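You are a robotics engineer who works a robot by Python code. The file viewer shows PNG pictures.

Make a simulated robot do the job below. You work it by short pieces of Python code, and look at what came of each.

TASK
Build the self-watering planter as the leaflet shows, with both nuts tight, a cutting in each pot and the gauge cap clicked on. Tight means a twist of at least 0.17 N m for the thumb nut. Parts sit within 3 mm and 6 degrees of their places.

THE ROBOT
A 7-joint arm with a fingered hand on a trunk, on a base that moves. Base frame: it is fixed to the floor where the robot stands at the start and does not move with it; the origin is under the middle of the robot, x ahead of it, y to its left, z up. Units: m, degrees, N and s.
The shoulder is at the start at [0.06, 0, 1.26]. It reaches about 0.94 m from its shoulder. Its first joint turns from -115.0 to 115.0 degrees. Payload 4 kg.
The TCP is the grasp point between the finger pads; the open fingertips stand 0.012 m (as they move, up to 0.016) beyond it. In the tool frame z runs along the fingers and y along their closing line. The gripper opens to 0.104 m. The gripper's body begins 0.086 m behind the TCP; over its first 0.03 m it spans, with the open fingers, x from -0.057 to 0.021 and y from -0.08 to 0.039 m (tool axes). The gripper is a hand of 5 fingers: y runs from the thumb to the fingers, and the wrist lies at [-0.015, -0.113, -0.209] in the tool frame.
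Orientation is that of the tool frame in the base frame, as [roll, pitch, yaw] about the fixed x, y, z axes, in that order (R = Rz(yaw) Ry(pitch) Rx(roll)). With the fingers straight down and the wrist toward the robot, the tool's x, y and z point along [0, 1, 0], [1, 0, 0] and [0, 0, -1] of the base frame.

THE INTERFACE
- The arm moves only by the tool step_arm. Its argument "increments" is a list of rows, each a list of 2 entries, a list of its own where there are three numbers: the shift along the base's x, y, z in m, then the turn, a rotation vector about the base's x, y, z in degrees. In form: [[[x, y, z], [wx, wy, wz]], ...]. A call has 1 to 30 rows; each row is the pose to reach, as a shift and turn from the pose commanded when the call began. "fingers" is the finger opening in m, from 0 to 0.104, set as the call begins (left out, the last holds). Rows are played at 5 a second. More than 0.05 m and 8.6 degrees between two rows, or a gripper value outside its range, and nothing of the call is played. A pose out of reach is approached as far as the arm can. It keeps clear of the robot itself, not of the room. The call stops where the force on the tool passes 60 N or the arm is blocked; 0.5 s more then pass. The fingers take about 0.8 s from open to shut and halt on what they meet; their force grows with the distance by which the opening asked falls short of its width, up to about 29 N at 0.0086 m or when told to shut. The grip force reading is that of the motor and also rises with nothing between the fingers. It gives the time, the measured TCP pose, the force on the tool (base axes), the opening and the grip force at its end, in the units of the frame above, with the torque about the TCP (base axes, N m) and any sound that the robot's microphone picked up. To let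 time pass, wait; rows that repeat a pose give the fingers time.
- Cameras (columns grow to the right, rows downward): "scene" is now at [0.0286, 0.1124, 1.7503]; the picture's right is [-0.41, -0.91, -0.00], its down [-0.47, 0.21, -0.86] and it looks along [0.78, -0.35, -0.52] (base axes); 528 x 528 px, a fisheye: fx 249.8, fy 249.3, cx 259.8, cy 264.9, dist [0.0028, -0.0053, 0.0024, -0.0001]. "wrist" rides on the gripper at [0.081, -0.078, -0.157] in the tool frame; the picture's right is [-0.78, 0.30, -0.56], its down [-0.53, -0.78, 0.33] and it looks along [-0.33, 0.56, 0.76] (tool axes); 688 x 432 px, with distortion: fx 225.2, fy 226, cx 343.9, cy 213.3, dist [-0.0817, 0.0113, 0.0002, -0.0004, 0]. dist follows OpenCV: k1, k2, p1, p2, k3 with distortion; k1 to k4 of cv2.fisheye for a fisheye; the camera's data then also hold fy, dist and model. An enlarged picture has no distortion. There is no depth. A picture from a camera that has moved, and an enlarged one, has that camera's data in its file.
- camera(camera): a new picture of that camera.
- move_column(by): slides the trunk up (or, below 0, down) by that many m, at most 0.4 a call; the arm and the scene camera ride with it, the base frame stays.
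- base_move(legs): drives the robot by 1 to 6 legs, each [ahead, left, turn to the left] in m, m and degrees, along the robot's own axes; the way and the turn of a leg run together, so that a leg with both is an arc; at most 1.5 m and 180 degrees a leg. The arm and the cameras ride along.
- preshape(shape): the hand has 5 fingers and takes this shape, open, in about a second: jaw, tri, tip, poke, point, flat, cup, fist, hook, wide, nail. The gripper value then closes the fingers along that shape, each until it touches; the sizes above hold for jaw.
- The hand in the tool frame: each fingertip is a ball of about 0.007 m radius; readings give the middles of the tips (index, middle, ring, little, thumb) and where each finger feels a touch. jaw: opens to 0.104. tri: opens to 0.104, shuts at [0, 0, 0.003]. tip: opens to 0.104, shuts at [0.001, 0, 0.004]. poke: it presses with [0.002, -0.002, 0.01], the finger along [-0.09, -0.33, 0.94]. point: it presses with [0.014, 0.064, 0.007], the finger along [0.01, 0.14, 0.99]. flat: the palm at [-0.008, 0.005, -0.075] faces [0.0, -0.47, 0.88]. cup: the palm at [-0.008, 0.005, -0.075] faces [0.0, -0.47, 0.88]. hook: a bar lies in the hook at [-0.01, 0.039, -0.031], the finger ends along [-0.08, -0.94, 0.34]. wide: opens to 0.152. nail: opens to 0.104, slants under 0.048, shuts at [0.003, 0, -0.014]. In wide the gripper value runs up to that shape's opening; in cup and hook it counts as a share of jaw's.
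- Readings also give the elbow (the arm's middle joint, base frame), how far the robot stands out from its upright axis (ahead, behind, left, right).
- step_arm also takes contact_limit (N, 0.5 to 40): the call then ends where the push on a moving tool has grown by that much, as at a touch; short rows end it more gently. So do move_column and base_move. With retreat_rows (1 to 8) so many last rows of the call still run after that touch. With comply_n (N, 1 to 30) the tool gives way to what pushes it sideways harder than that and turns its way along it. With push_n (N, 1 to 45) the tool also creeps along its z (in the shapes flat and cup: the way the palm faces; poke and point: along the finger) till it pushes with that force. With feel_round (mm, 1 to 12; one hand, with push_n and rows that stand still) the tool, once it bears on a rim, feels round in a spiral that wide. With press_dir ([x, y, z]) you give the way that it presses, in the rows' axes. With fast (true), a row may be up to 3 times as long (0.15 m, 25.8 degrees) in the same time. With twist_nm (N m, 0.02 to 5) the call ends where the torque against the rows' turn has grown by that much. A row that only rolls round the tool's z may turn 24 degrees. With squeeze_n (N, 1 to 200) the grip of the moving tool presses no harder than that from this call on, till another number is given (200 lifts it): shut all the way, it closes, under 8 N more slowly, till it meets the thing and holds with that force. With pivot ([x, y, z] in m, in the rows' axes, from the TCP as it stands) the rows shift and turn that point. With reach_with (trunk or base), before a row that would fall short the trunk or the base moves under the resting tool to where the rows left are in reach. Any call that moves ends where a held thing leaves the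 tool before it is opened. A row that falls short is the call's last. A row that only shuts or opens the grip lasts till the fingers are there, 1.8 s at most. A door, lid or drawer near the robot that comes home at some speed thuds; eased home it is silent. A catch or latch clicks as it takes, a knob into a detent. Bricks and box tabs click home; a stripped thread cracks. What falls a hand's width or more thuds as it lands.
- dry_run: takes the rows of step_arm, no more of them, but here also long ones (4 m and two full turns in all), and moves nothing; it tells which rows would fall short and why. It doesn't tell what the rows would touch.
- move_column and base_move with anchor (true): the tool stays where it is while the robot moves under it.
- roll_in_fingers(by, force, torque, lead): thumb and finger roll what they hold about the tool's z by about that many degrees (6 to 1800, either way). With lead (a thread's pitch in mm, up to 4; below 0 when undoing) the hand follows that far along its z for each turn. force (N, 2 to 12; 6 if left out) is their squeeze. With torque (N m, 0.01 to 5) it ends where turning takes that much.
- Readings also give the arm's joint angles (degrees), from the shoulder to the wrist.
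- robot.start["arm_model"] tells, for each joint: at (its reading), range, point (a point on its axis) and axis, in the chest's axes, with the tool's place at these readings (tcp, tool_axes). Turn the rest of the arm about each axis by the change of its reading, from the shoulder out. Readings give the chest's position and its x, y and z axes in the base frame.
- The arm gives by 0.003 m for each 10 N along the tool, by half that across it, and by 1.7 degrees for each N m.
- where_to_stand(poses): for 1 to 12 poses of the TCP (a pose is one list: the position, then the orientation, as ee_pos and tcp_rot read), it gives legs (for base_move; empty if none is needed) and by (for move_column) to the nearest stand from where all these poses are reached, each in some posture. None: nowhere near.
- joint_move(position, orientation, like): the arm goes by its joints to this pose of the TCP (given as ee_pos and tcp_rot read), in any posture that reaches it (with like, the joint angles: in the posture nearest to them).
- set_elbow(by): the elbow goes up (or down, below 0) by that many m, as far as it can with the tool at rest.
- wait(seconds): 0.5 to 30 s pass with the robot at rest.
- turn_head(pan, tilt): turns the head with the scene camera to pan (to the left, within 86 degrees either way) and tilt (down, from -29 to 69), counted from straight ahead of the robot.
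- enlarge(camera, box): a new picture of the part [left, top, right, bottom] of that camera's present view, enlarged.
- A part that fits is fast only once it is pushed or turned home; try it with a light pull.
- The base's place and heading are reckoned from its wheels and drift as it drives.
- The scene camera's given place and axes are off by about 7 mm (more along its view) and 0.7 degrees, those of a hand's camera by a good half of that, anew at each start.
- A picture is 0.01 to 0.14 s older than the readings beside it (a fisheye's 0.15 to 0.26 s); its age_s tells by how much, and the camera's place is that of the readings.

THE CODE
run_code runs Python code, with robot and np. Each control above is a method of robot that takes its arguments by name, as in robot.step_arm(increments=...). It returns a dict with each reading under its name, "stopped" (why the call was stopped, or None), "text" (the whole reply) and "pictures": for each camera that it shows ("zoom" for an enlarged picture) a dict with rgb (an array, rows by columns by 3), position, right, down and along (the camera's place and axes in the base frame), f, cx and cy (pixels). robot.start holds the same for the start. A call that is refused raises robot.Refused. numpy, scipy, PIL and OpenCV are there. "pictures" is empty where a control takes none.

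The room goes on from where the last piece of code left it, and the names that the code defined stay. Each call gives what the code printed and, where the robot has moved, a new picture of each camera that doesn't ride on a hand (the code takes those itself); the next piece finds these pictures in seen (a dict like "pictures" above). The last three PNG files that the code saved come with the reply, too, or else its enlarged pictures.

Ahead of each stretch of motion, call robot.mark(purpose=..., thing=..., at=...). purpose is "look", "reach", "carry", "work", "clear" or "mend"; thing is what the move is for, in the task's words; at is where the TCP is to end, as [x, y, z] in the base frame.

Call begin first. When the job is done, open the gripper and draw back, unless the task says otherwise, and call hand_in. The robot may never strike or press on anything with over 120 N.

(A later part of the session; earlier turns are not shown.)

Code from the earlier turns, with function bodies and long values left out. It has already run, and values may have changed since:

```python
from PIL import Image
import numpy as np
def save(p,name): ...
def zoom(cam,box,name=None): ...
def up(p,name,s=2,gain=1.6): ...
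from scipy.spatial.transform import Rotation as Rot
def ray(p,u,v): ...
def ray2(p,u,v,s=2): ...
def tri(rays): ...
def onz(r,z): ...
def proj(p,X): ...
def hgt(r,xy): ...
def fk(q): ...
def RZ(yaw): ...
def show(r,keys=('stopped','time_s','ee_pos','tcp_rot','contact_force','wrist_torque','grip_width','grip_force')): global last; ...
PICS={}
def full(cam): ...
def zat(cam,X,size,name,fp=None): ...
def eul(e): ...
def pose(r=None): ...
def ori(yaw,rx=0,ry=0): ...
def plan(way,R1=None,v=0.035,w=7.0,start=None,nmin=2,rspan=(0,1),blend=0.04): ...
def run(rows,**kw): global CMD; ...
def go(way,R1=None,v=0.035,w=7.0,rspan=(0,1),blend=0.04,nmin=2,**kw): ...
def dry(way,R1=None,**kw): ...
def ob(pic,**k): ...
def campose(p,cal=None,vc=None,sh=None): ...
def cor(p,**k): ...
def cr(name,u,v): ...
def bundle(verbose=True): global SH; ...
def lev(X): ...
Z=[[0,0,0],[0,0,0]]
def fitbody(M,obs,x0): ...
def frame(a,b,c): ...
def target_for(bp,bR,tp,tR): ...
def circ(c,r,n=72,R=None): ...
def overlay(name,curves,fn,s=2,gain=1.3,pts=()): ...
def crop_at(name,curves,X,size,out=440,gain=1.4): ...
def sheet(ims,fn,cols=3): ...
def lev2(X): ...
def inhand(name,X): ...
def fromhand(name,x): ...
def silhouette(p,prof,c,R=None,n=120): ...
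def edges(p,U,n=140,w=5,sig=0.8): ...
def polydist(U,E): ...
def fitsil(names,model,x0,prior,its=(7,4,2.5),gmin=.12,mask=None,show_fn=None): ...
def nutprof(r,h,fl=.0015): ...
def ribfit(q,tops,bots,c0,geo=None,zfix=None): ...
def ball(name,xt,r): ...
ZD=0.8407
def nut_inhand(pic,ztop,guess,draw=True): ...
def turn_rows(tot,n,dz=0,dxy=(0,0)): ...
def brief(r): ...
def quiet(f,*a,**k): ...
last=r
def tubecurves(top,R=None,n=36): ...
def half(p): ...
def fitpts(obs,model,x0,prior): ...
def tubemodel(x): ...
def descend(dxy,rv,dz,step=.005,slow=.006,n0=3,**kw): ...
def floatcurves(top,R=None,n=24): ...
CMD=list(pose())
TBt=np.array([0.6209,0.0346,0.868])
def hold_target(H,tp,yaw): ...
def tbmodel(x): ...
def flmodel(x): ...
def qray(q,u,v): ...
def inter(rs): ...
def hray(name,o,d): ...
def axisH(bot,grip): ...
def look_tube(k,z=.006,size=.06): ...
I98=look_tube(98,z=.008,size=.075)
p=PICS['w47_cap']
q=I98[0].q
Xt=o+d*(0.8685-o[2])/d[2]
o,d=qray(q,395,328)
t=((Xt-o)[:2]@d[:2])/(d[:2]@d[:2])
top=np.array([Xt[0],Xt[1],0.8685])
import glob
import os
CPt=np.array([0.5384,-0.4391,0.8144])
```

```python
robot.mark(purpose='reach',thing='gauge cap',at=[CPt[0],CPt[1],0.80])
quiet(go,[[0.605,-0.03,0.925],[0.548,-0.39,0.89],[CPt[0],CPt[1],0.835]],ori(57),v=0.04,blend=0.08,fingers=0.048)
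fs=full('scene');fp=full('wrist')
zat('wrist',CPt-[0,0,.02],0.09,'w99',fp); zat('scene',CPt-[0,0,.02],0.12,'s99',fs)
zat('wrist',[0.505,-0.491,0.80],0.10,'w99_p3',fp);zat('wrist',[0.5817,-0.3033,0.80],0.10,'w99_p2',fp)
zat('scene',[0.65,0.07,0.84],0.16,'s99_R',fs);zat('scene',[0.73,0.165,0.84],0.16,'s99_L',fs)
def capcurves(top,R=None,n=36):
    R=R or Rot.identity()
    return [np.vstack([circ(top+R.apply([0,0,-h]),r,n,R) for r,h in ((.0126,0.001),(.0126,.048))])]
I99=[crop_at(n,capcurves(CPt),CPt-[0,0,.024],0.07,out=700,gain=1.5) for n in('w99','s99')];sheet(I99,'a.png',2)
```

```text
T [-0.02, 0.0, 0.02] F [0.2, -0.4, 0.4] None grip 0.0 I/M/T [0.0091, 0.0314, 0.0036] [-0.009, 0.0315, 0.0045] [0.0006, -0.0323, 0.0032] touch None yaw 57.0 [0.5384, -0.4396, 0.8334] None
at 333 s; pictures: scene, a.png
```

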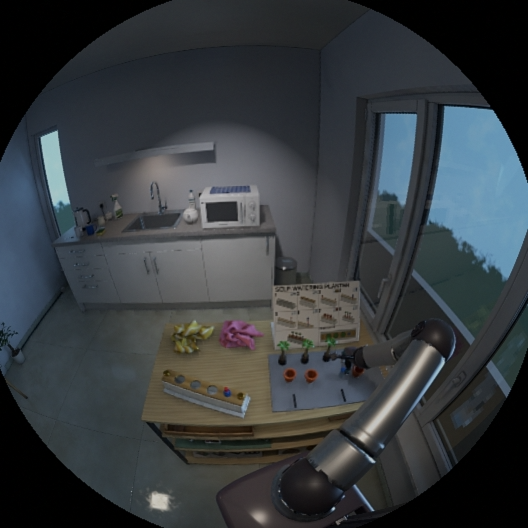

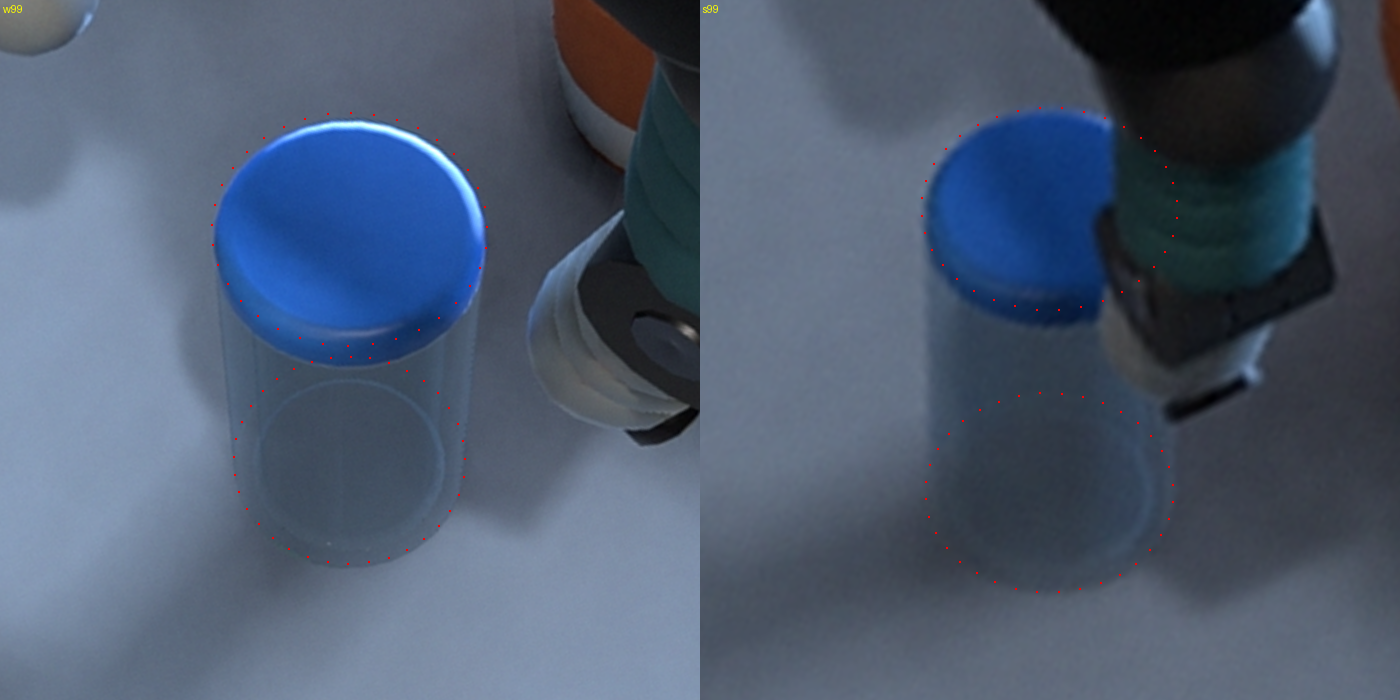

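```python
quiet(go,[CMD[0]+[-0.0007,0.001,-0.0345]],None,v=0.012,fingers=0.038)
quiet(run,[Z],fingers=0.0,squeeze_n=14)
print(last['grip_width'])
fp=full('wrist');zat('wrist',CPt-[0,0,.02],0.09,'w100',fp)
sheet([crop_at('w100',capcurves(CPt),CPt-[0,0,.024],0.07,out=700,gain=1.5)],'a.png',1)
```

```text
T [0.0, 0.0, 0.02] F [-0.1, -0.1, -0.2] None grip 0.0 I/M/T [0.0087, 0.0262, 0.0041] [-0.0092, 0.0257, 0.0032] [0.0006, -0.0263, 0.0034] touch None yaw 57.0 [0.5377, -0.4379, 0.8019] None
T [0.01, -0.03, -0.04] F [-0.3, 0.0, 0.9] [-0.01, 0.18, 0.44] grip 8.8 I/M/T [0.0088, 0.0136, 0.0046] [-0.0092, 0.015, 0.0047] [-0.0009, -0.0189, 0.0027] touch [[0.0065, 0.0081, 0.0035], [-0.0057, 0.0099, 0.0046], None, None, [-0.0014, -0.0125, 0.0034]] yaw 57.0 [0.538, -0.4377, 0.8018] None
0.017
at 336 s; pictures: scene, a.png
```

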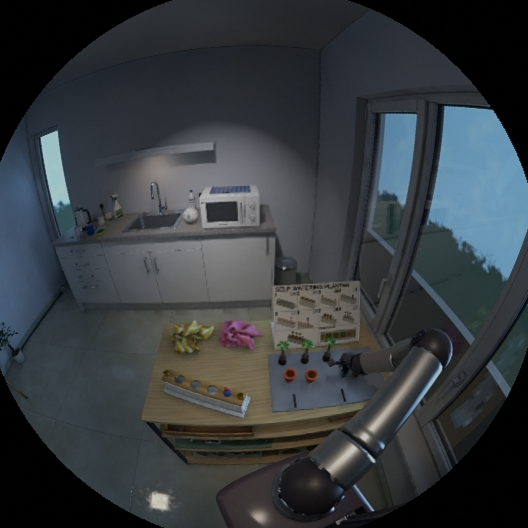

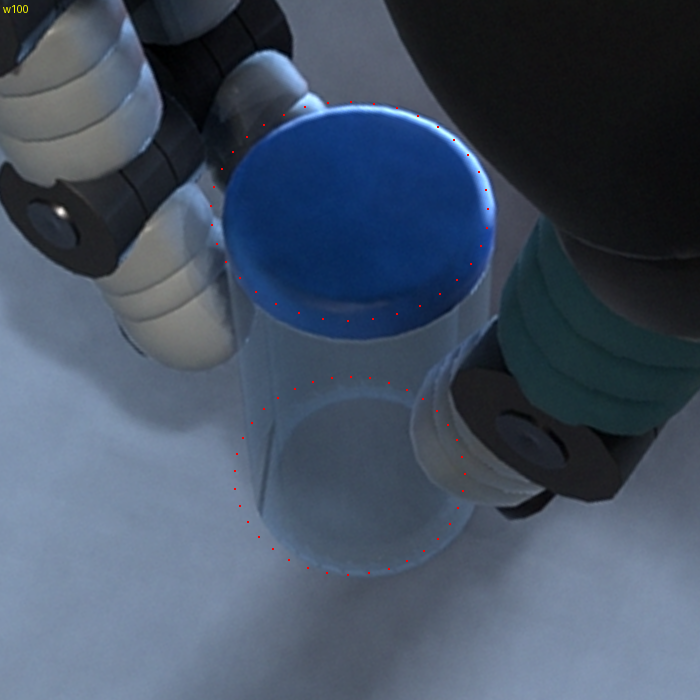

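```python
robot.mark(purpose='carry',thing='gauge cap',at=[0.621,0.0337,0.89])
P0=CMD[0].copy()
quiet(go,[P0+[0,0,.10],[0.565,-0.30,0.945],[0.615,0.0,0.948],[0.621,0.0335,0.930]],ori(43),v=0.04,blend=0.07,rspan=(.2,.9))
I101=look_tube(101,z=.018,size=.085)
```

```text
T [-0.01, 0.03, 0.02] F [-0.2, -0.3, -0.8] None grip 14.2 I/M/T [0.01, 0.0124, 0.0039] [-0.0085, 0.0145, 0.0046] [0.0003, -0.0184, 0.003] touch [[0.0076, 0.0079, 0.0043], [-0.0059, 0.0106, 0.0038], None, None, [0.0009, -0.0134, 0.0027]] yaw 42.8 [0.6219, 0.0325, 0.9306] None
at 341 s; pictures: scene, a.png
```

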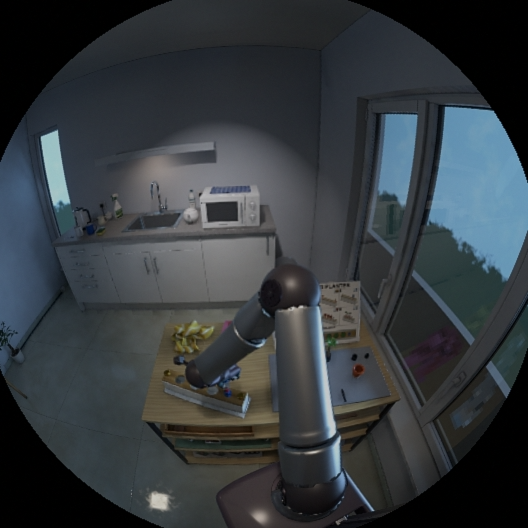

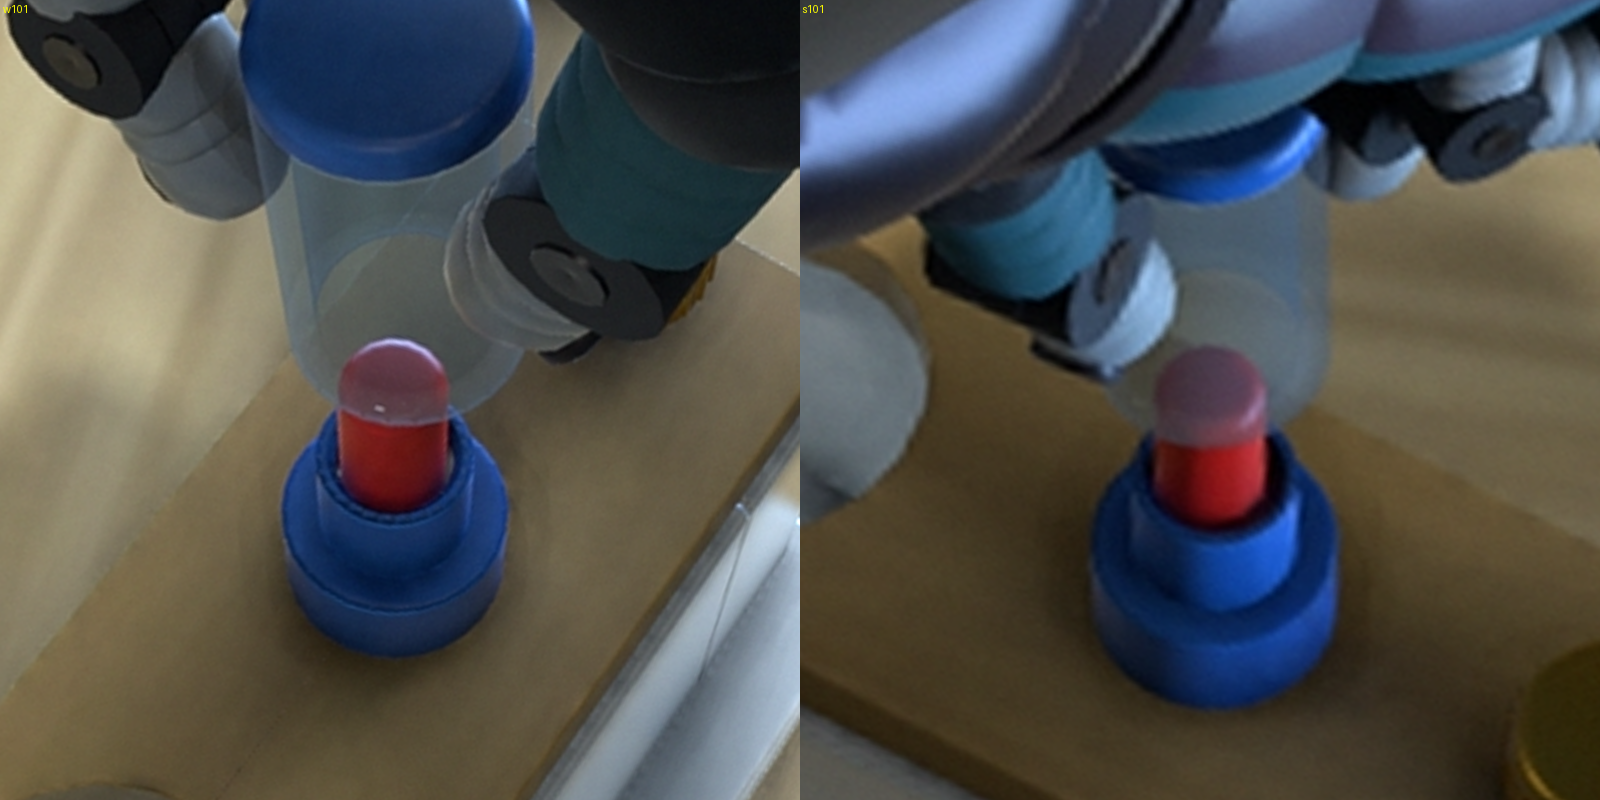

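```python
def capmodel(x):
    R=Rot.from_rotvec([x[3],x[4],0])
    return {'all':[(.0126,0.046),(.0126,0)],'blue':[(.0116,.048),(.0126,.0465),(.0126,.0435)],'in':[(.0099,0),(.0099,.0001)]},np.array(x[:3]),R
qw,qs=I101[0].q,I101[1].q
ot=[(qw,'collar',[(281,515),(510,512),(395,658)]),(qw,'spig',[(315,462),(474,462)]),
    (qs,'collar',[(290,565),(540,565),(415,710)]),(qs,'spig',[(333,480),(500,480)])]
xt,sd=fitpts(ot,tbmodel,TBt,[.003,.003,.0015]);print(xt,sd)
oc=[(qw,'blue',[(240,45),(535,35),(388,181),(290,152),(490,145)]),(qw,'all',[(287,340),(405,425),(335,405),(480,402),(268,215)]),(qw,'in',[(315,315),(400,235)]),
    (qs,'blue',[(527,125),(415,204),(490,178),(330,178)]),(qs,'all',[(415,447),(533,345),(530,250),(500,411),(335,417)])]
xc,sd=fitpts(oc,capmodel,[.621,.034,.895,0,0],[.004,.004,.002,.06,.06]);print(xc,sd,np.degrees(xc[3:]))
print('bottom-tube',(xc[:3]-xt)*1000, 'in hand',inhand('w101',xc[:3])*1000)
_,c,Rb=capmodel(xc)
sheet([crop_at(n,capcurves(c+Rb.apply([0,0,.048]),Rb)+tubecurves(xt)[:1],TBt+[0,0,.022],0.095,out=800,gain=1.5) for n in('w101','s101')],'a.png',2)
```

```text
res [-0.8 -0.6 -2.4 -0.4 -1.4  0.8 -0.5  0.5 -1.1 -0.6]
[0.6213 0.0327 0.869 ] [0.0001 0.0001 0.0004]
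res [-0.4 -6.  -0.5  0.4 -3.   1.7 -2.5 -1.  -4.9 -0.1 -0.   0.5 -2.6  2.8  1.   0.6  5.  -2.1 -4.2  0.1  1.5]
[ 0.6195  0.0331  0.9001 -0.0078  0.0436] [0.0001 0.0002 0.0002 0.0037 0.0033] [-0.4444  2.497 ]
bottom-tube [-1.784   0.3524 31.0747] in hand [-1.3869 -2.2268 30.5028]
at 341 s; pictures: a.png
```

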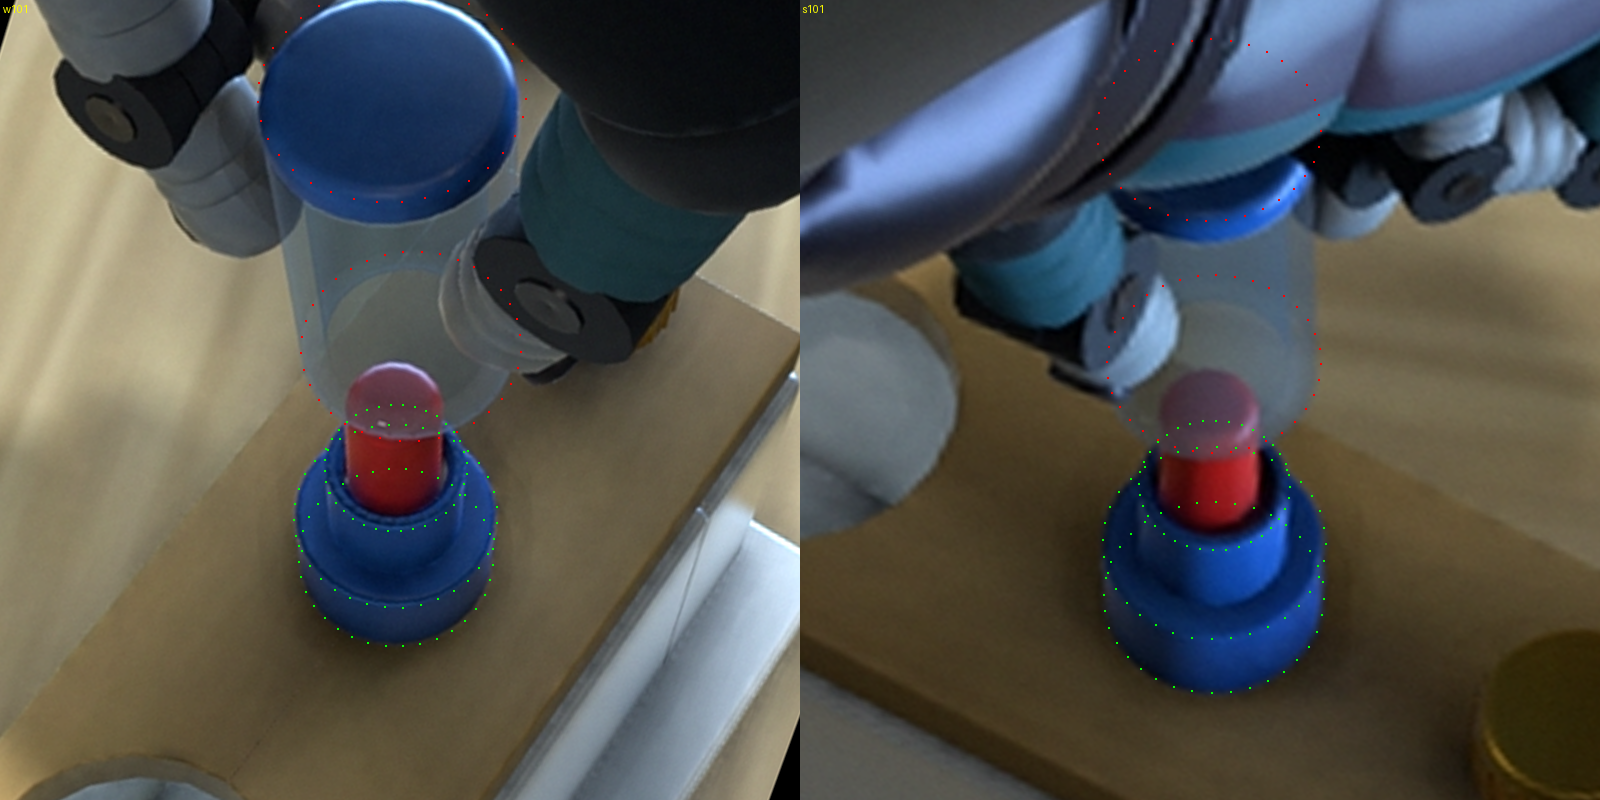

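```python
Pt,Rt=target_for(xc[:3],Rot.from_rotvec([xc[3],xc[4]+.003,0]),xt+[0,0,.0085],Rot.identity());print(Pt-CMD[0],Rt.as_euler('xyz',degrees=True))
dP=Pt-CMD[0];rv=(Rt*CMD[1].inv()).as_rotvec(degrees=True)
quiet(descend,dP[:2],rv,-dP[2],contact_limit=4)
I102=look_tube(102,z=.015,size=.085)
```

```text
[ 0.0004 -0.0006 -0.0225] [178.5041  -2.2547  43.0294]
T [0.01, 0.01, 0.01] F [-1.2, -0.3, 0.6] None grip 14.1 I/M/T [0.0075, 0.0116, 0.004] [-0.0093, 0.0136, 0.0036] [0.0003, -0.0184, 0.003] touch [[0.0071, 0.0076, 0.0033], [-0.0073, 0.0105, 0.0031], None, None, [-0.0001, -0.0127, 0.0028]] yaw 42.9 [0.6224, 0.0321, 0.9087] None
at 343 s; pictures: scene, a.png
```

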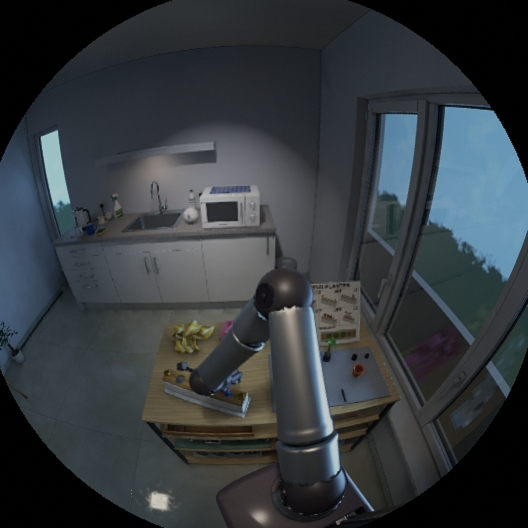

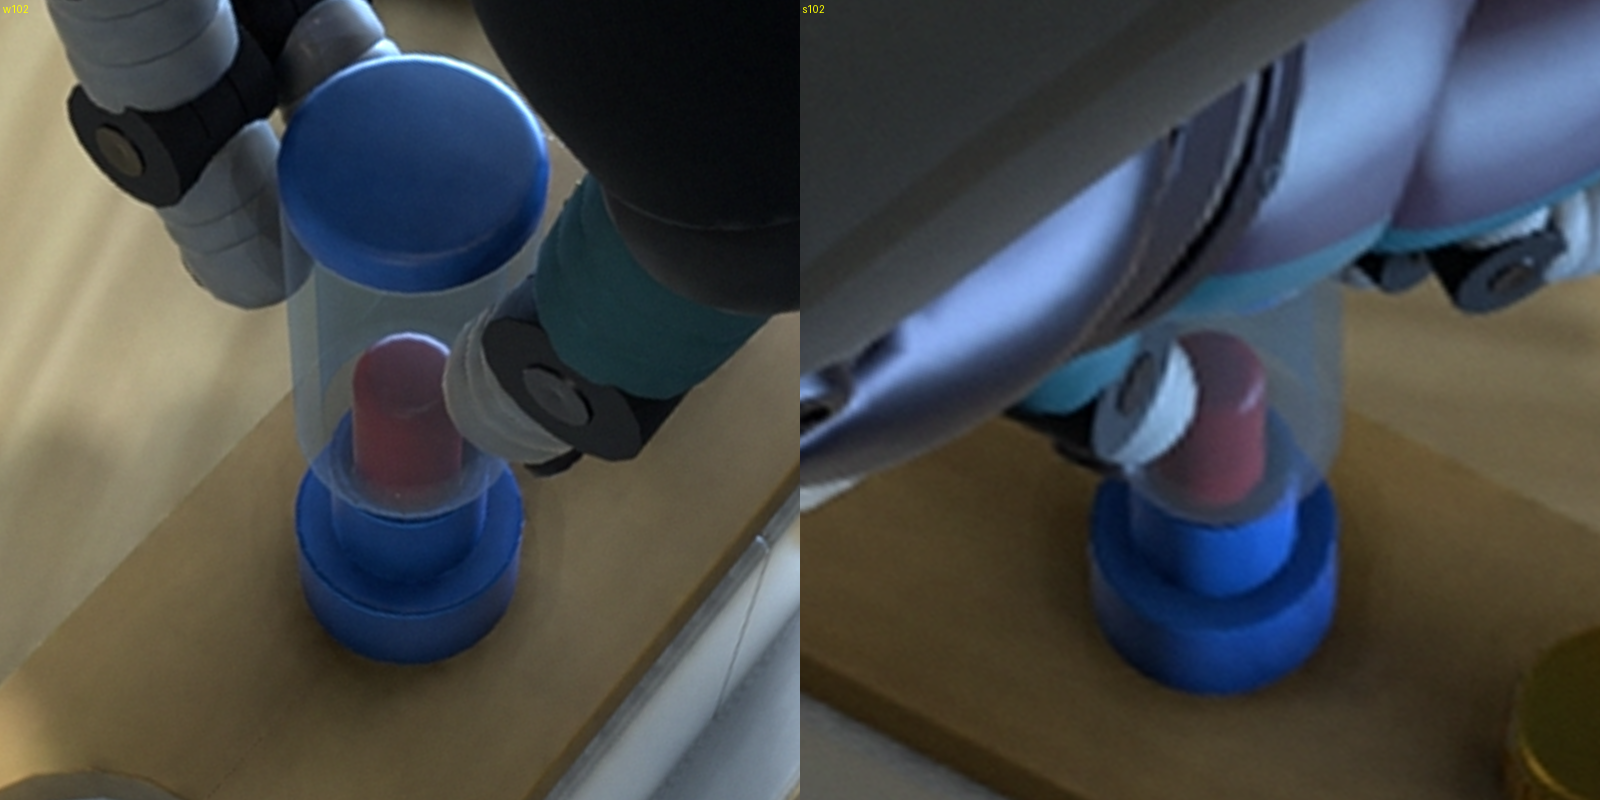

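```python
robot.mark(purpose='work',thing='gauge cap',at=[0.622,0.033,0.886])
zs=[.001,.003,.005,.007,.009,.011,.013,.015,.017,.019,.0205,.022,.0235]
rows=[[[-0.0003*min(1,(i+1)/2),0.0009*min(1,(i+1)/2),float(-z)],[0,0,0]] for i,z in enumerate(zs)]
r=run(rows,contact_limit=7)
I103=look_tube(103,z=.010,size=.085)
```

```text
time_s: 346.2
ee_pos: [0.6206, 0.0351, 0.8908]
tcp_rot: [178.1, -2.1, 42.8]
contact_force: [0.3, -0.8, 1.5]
wrist_torque: [-0.03, -0.01, -0.02]
grip_width: 0.0153
grip_force: 13.9
shape: tri
fingertips: [[0.0075, 0.0116, 0.004], [-0.0093, 0.0136, 0.0036], [-0.0249, -0.0047, -0.0659], [-0.037, -0.0059, -0.0702], [-0.0011, -0.0173, 0.0037]]
touch: [[0.0069, 0.0076, 0.004], [-0.0075, 0.0102, 0.0029], -, -, [-0.0008, -0.0128, 0.0031]]
joint angles: [12.0, 53.7, 33.8, 114.4, 75.1, -56.3, -32.5]
elbow: [0.447, -0.0589, 1.3951]
joints allow a turn about the tool's z of: [290.0, -270.0]
trunk travel left (down, up): [-0.768, 0.222]
robot x, y, heading: [0.1083, 0.0011, -0.1]
stands out: [0.551, 0.276, 0.276, 0.276]
chest position: [0.11, 0.0008, 1.187]
chest axes: [[1.0, -0.0011, -0.0015], [0.0011, 1.0, -0.0006], [0.0015, 0.0006, 1.0]]
head pan, tilt: [-23.9, 31.1]
stopped in row 13: the force on the tool changed by as much as was asked; the commanded pose now lies on the row's line, as far along as the tool got
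cmd-meas [0. 0. 0.] [0. 0. 0.]
at 346 s; pictures: scene, a.png
```

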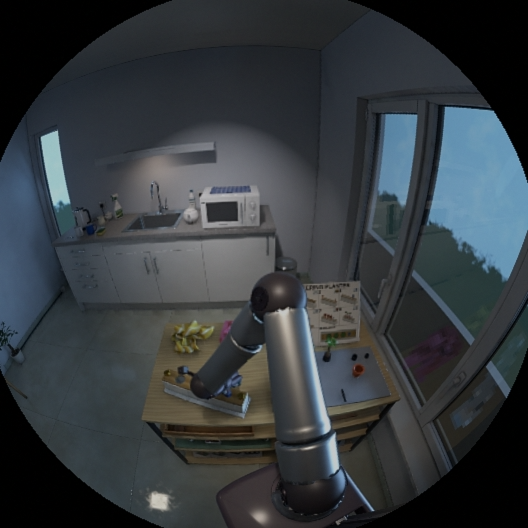

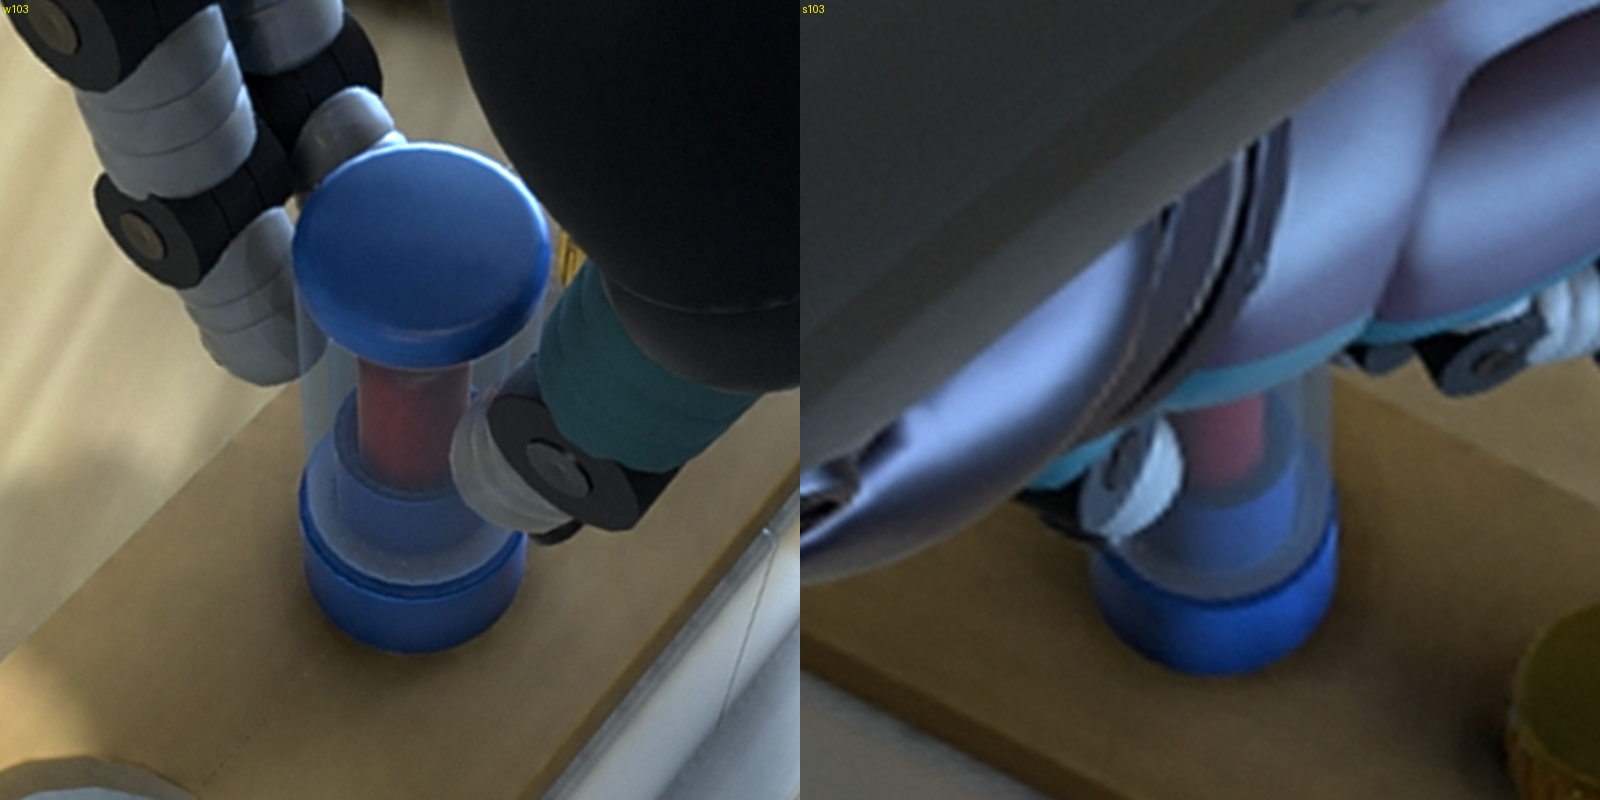

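```python
r=run([Z]*7,fingers=0.0,squeeze_n=26,push_n=18)
I104=look_tube(104,z=.010,size=.085)
```

```text
time_s: 347.7
ee_pos: [0.6238, 0.037, 0.8868]
tcp_rot: [177.9, -2.5, 43.0]
contact_force: [3.4, 3.8, 15.4]
mean force: [2.51, 2.53, 11.28]
wrist_torque: [0.01, 0.05, 0.04]
grip_width: 0.015
grip_force: 25.6
shape: tri
fingertips: [[0.0056, 0.0086, 0.0032], [-0.0092, 0.0145, 0.0033], [-0.0249, -0.0047, -0.0659], [-0.037, -0.0059, -0.0702], [-0.0009, -0.0166, 0.0016]]
touch: [[0.0032, 0.0069, 0.0018], [-0.0085, 0.0111, 0.0034], -, -, [-0.0024, -0.0131, 0.0033]]
joint angles: [11.5, 54.6, 33.4, 113.7, 74.2, -56.3, -32.0]
elbow: [0.4473, -0.0576, 1.3895]
joints allow a turn about the tool's z of: [290.0, -270.0]
trunk travel left (down, up): [-0.768, 0.222]
robot x, y, heading: [0.1083, 0.0012, -0.1]
stands out: [0.552, 0.276, 0.276, 0.276]
chest position: [0.1095, 0.0013, 1.1872]
chest axes: [[1.0, -0.001, -0.001], [0.001, 1.0, -0.001], [0.001, 0.001, 1.0]]
head pan, tilt: [-23.9, 31.1]
heard: snap
cmd-meas [0. 0. 0.] [0. 0. 0.]
at 348 s; pictures: scene, a.png
```

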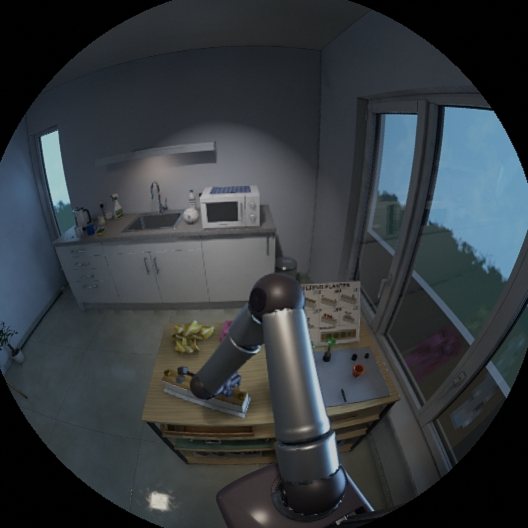

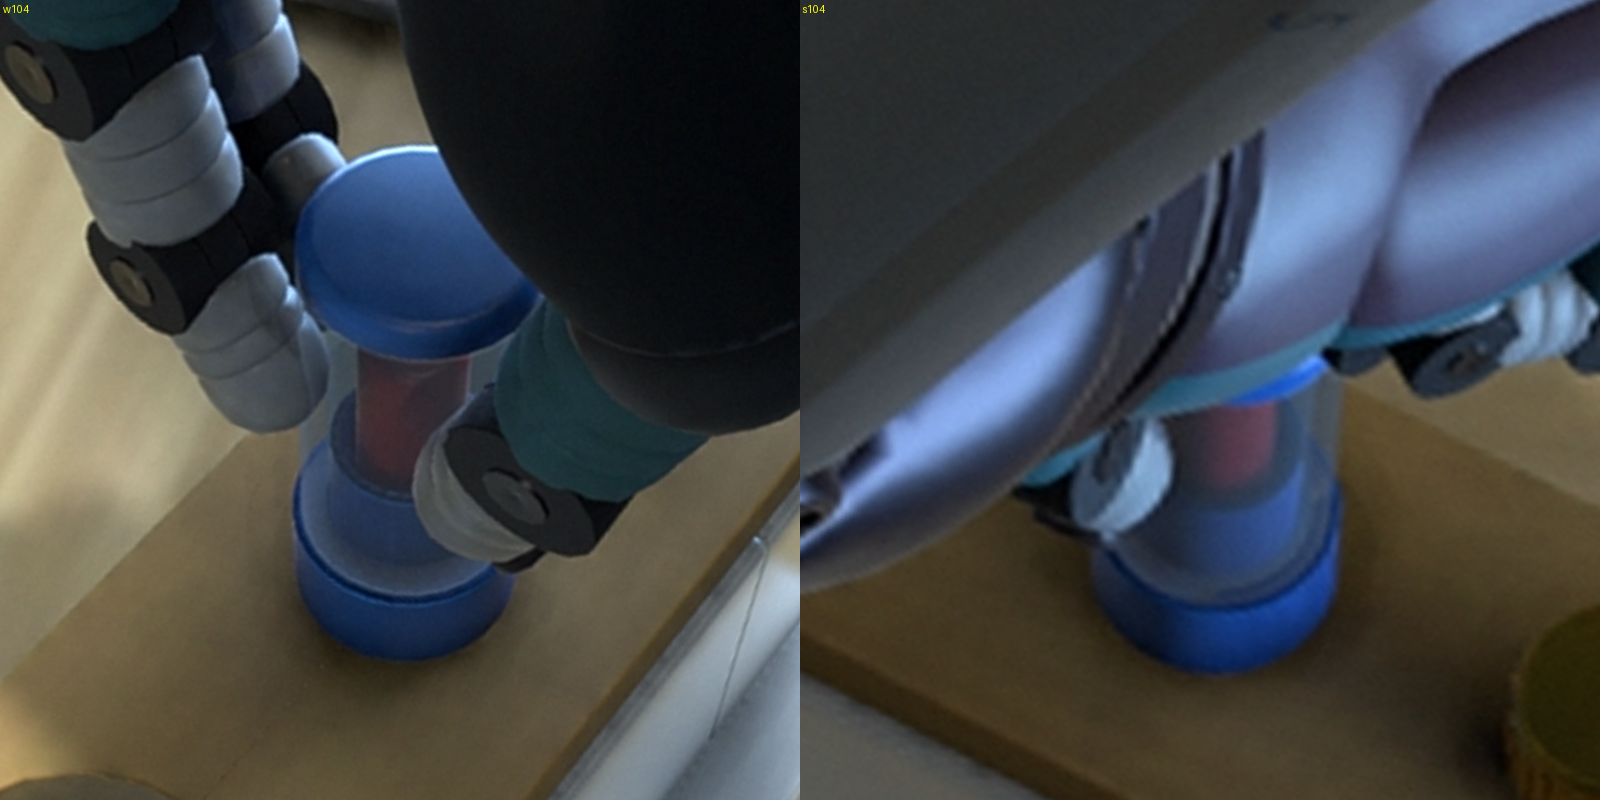

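```python
quiet(run,[[[-.0008,-.0008,.002],[0,0,0]],[[-.0016,-.0016,.0045],[0,0,0]]],fingers=0.0,squeeze_n=12)
quiet(run,[[[0,0,.0015],[0,0,0]],[[0,0,.003],[0,0,0]],[[0,0,.0045],[0,0,0]]],contact_limit=3)
print(last.get('heard'))
I105=look_tube(105,z=.010,size=.085)
```

```text
T [0.01, 0.01, 0.02] F [2.7, 1.8, 9.1] None grip 12.7 I/M/T [0.0094, 0.008, 0.003] [-0.0091, 0.0149, 0.004] [0.0, -0.0183, 0.0022] touch [[0.0044, 0.0053, 0.0033], [-0.0084, 0.0102, 0.0037], None, None, [-0.0009, -0.0127, 0.0029]] yaw 42.8 [0.6217, 0.0333, 0.8867] None
T [0.04, -0.02, -0.04] F [1.0, 1.2, 2.3] None grip 12.4 I/M/T [0.0086, 0.0081, 0.0026] [-0.0091, 0.0149, 0.004] [-0.0007, -0.0186, 0.0026] touch [[0.0037, 0.0061, 0.0033], [-0.0078, 0.0112, 0.0045], None, None, [-0.0007, -0.0124, 0.0028]] yaw 42.8 [0.6206, 0.0325, 0.8893] None
None
at 350 s; pictures: scene, a.png
```

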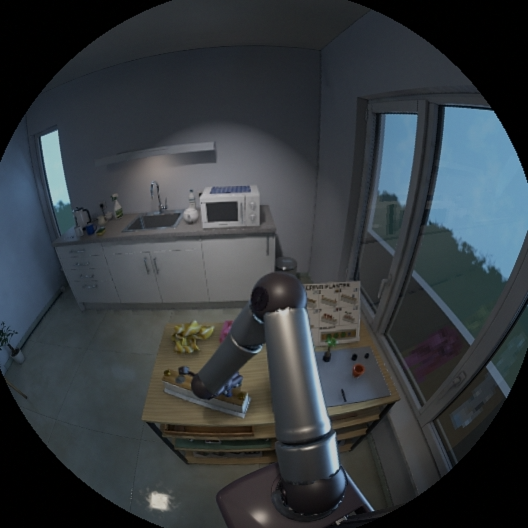

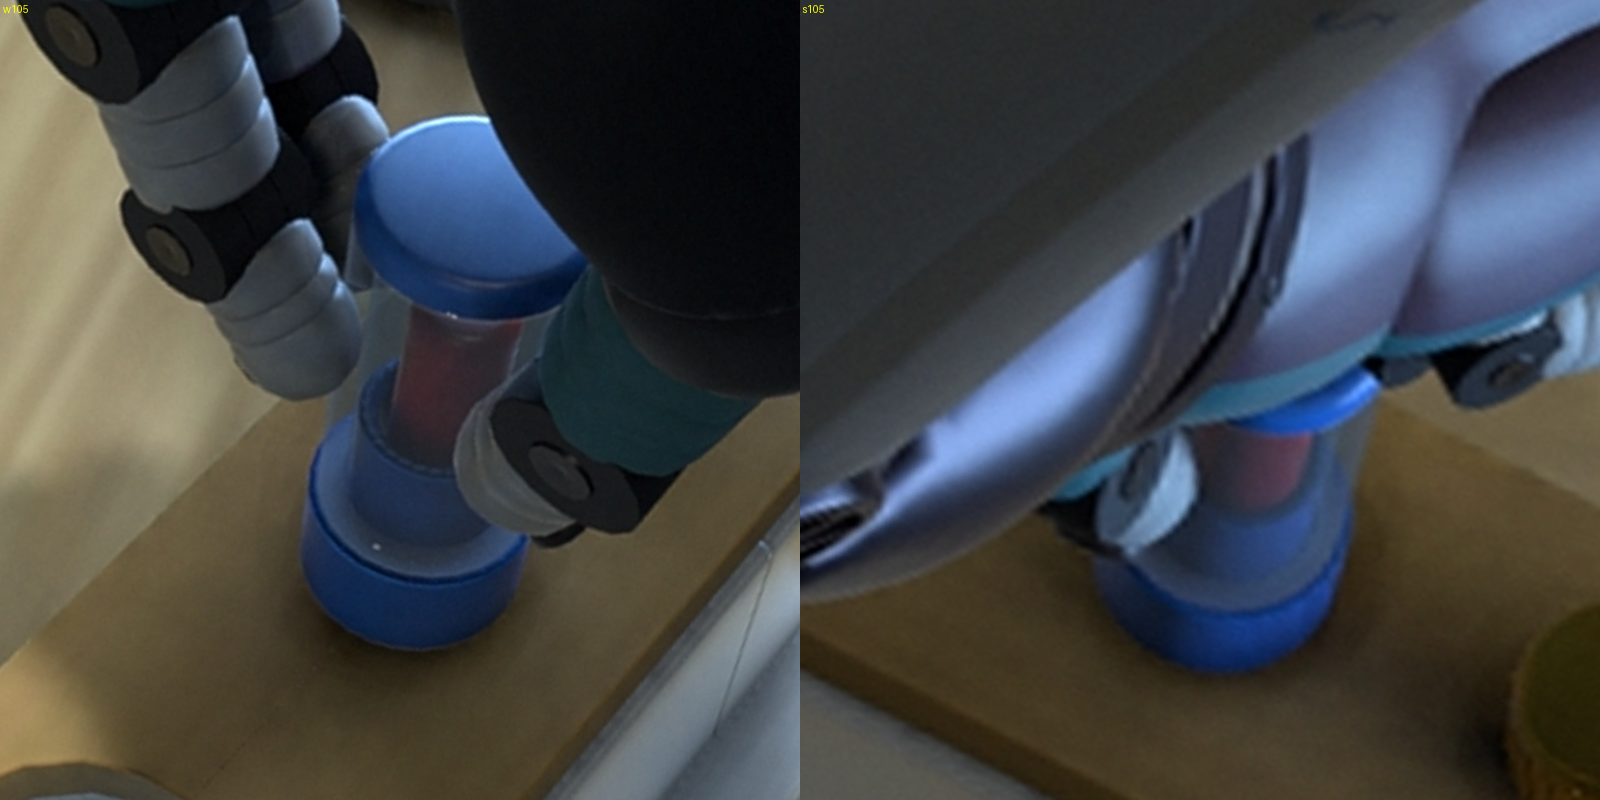

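```python
quiet(run,[[[.0012,.0014,0],[0,0,0]],[[.0026,.003,-.0008],[0,0,0]],[[.0032,.0036,-.0015],[0,0,0]]])
robot.mark(purpose='clear',thing='gauge cap',at=[0.623,0.035,0.93])
quiet(run,[Z,Z,Z,[[0,0,.004],[0,0,0]],[[0,0,.016],[0,0,0]],[[0,0,.034],[0,0,0]],[[0,0,.045],[0,0,0]]],fingers=0.06)
print(last.get('heard'))
I106=look_tube(106,z=.004,size=.095)
```

```text
T [-0.01, 0.04, 0.02] F [1.0, 0.5, 1.3] None grip 12.6 I/M/T [0.0086, 0.0081, 0.0026] [-0.0091, 0.0149, 0.004] [-0.0007, -0.0186, 0.0026] touch [[0.0036, 0.0057, 0.003], [-0.0081, 0.0097, 0.0034], None, None, [-0.0016, -0.0131, 0.0031]] yaw 42.7 [0.6235, 0.0357, 0.8874] None
T [-0.02, -0.03, -0.02] F [-0.1, 0.5, -1.1] None grip 0.1 I/M/T [0.0084, 0.0374, 0.0038] [-0.0078, 0.0372, 0.0037] [-0.0002, -0.0391, 0.0031] touch None yaw 42.8 [0.6231, 0.0371, 0.9321] None
None
at 354 s; pictures: scene, a.png
```

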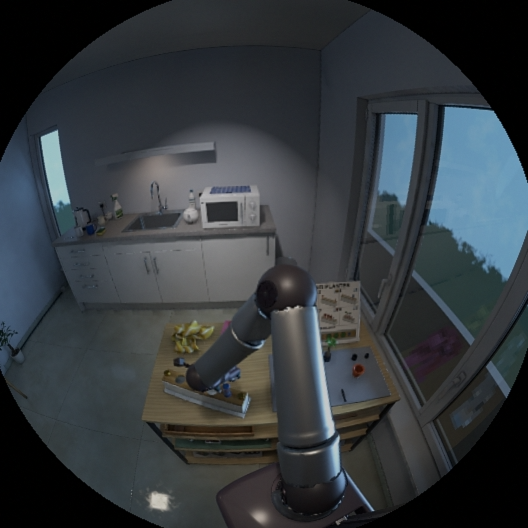

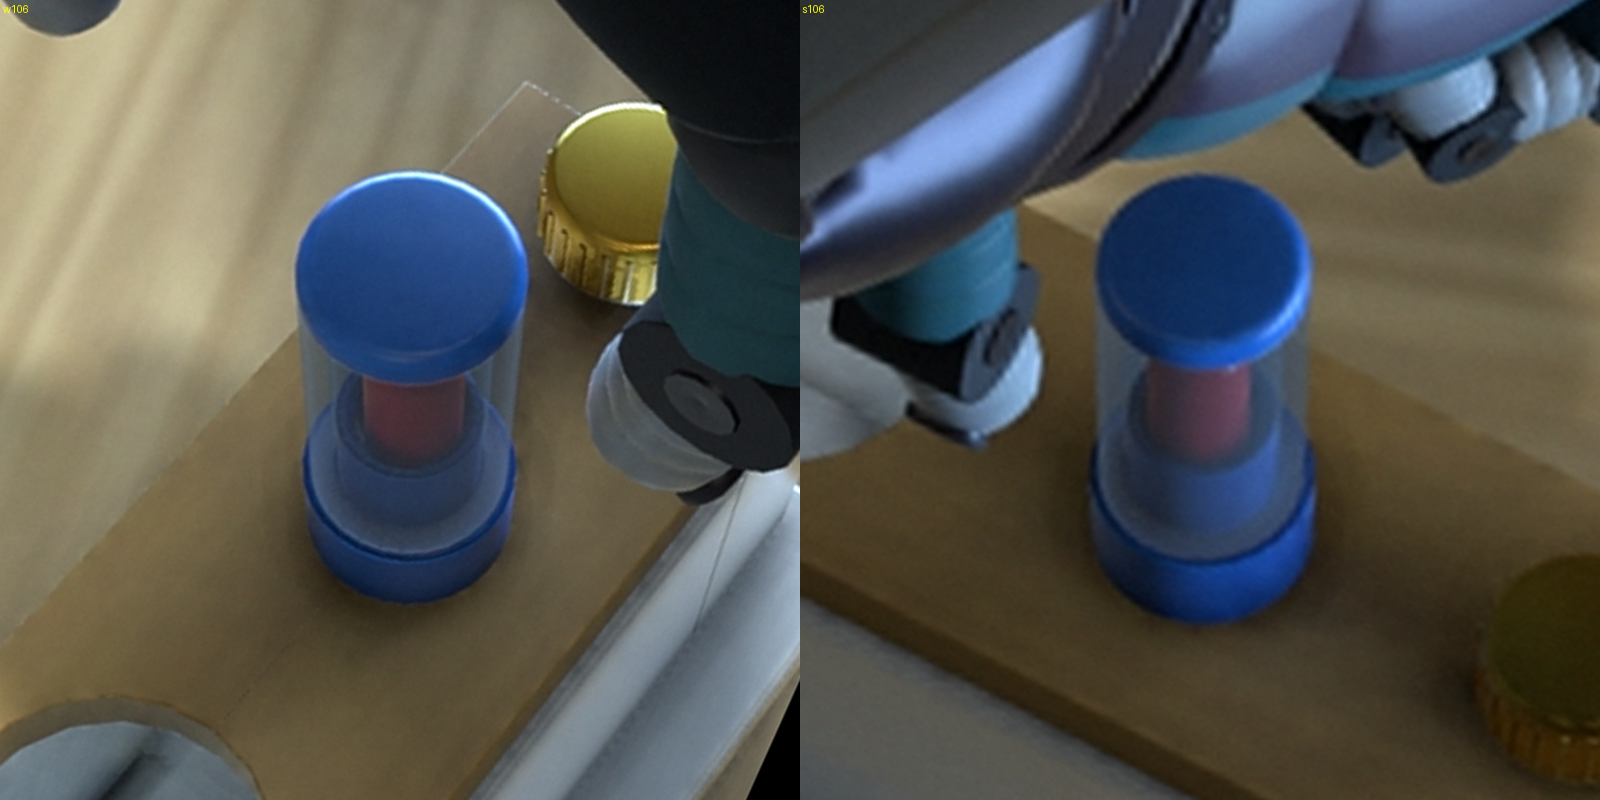

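```python
fp=full('wrist');fs=full('scene')
u=np.array([np.cos(np.radians(50.7)),np.sin(np.radians(50.7)),0])
HG=[np.array([0.6209,0.0340,ZD])+u*s for s in(.202,.132,.062)]
zat('wrist',HG[2],0.09,'w106_h3',fp);zat('wrist',HG[1],0.08,'w106_h2',fp)
POT=[np.array([0.6247,-0.2283,.8205]),np.array([0.5817,-0.3033,.8205]),np.array([0.505,-0.491,.8205])]
def potcurves(top,R=None,n=48):
    R=R or Rot.identity()
    return [np.vstack([circ(top+R.apply([0,0,-h]),r,n,R) for r,h in ((.026,0),(.026,.012))]),circ(top+R.apply([0,0,-.054]),.018,n,R)]
print([n for n in PICS if 'pot' in n or '_p' in n])
ims=[crop_at(n,potcurves(POT[i]),POT[i]-[0,0,.02],0.09,out=500,gain=1.5) for n,i in(('w27_pot1',0),('w27_pot2',1),('w99_p2',1),('w47_pot3',2),('w99_p3',2),('w4_pot2',1))]
sheet(ims,'a.png',3)
ims=[crop_at(n,[circ(HG[i],.021,48)],HG[i],0.07,out=500,gain=1.5) for n,i in(('w106_h3',2),('w106_h2',1),('s99_R',2),('s99_L',1),('s99_L',0),('w94b',2))]
sheet(ims,'b.png',3)
```

```text
['w4_pot2', 'w27_pot2', 'w27_pot1', 'w47_pot3', 'w99_p3', 'w99_p2']
at 354 s; pictures: a.png, b.png
```

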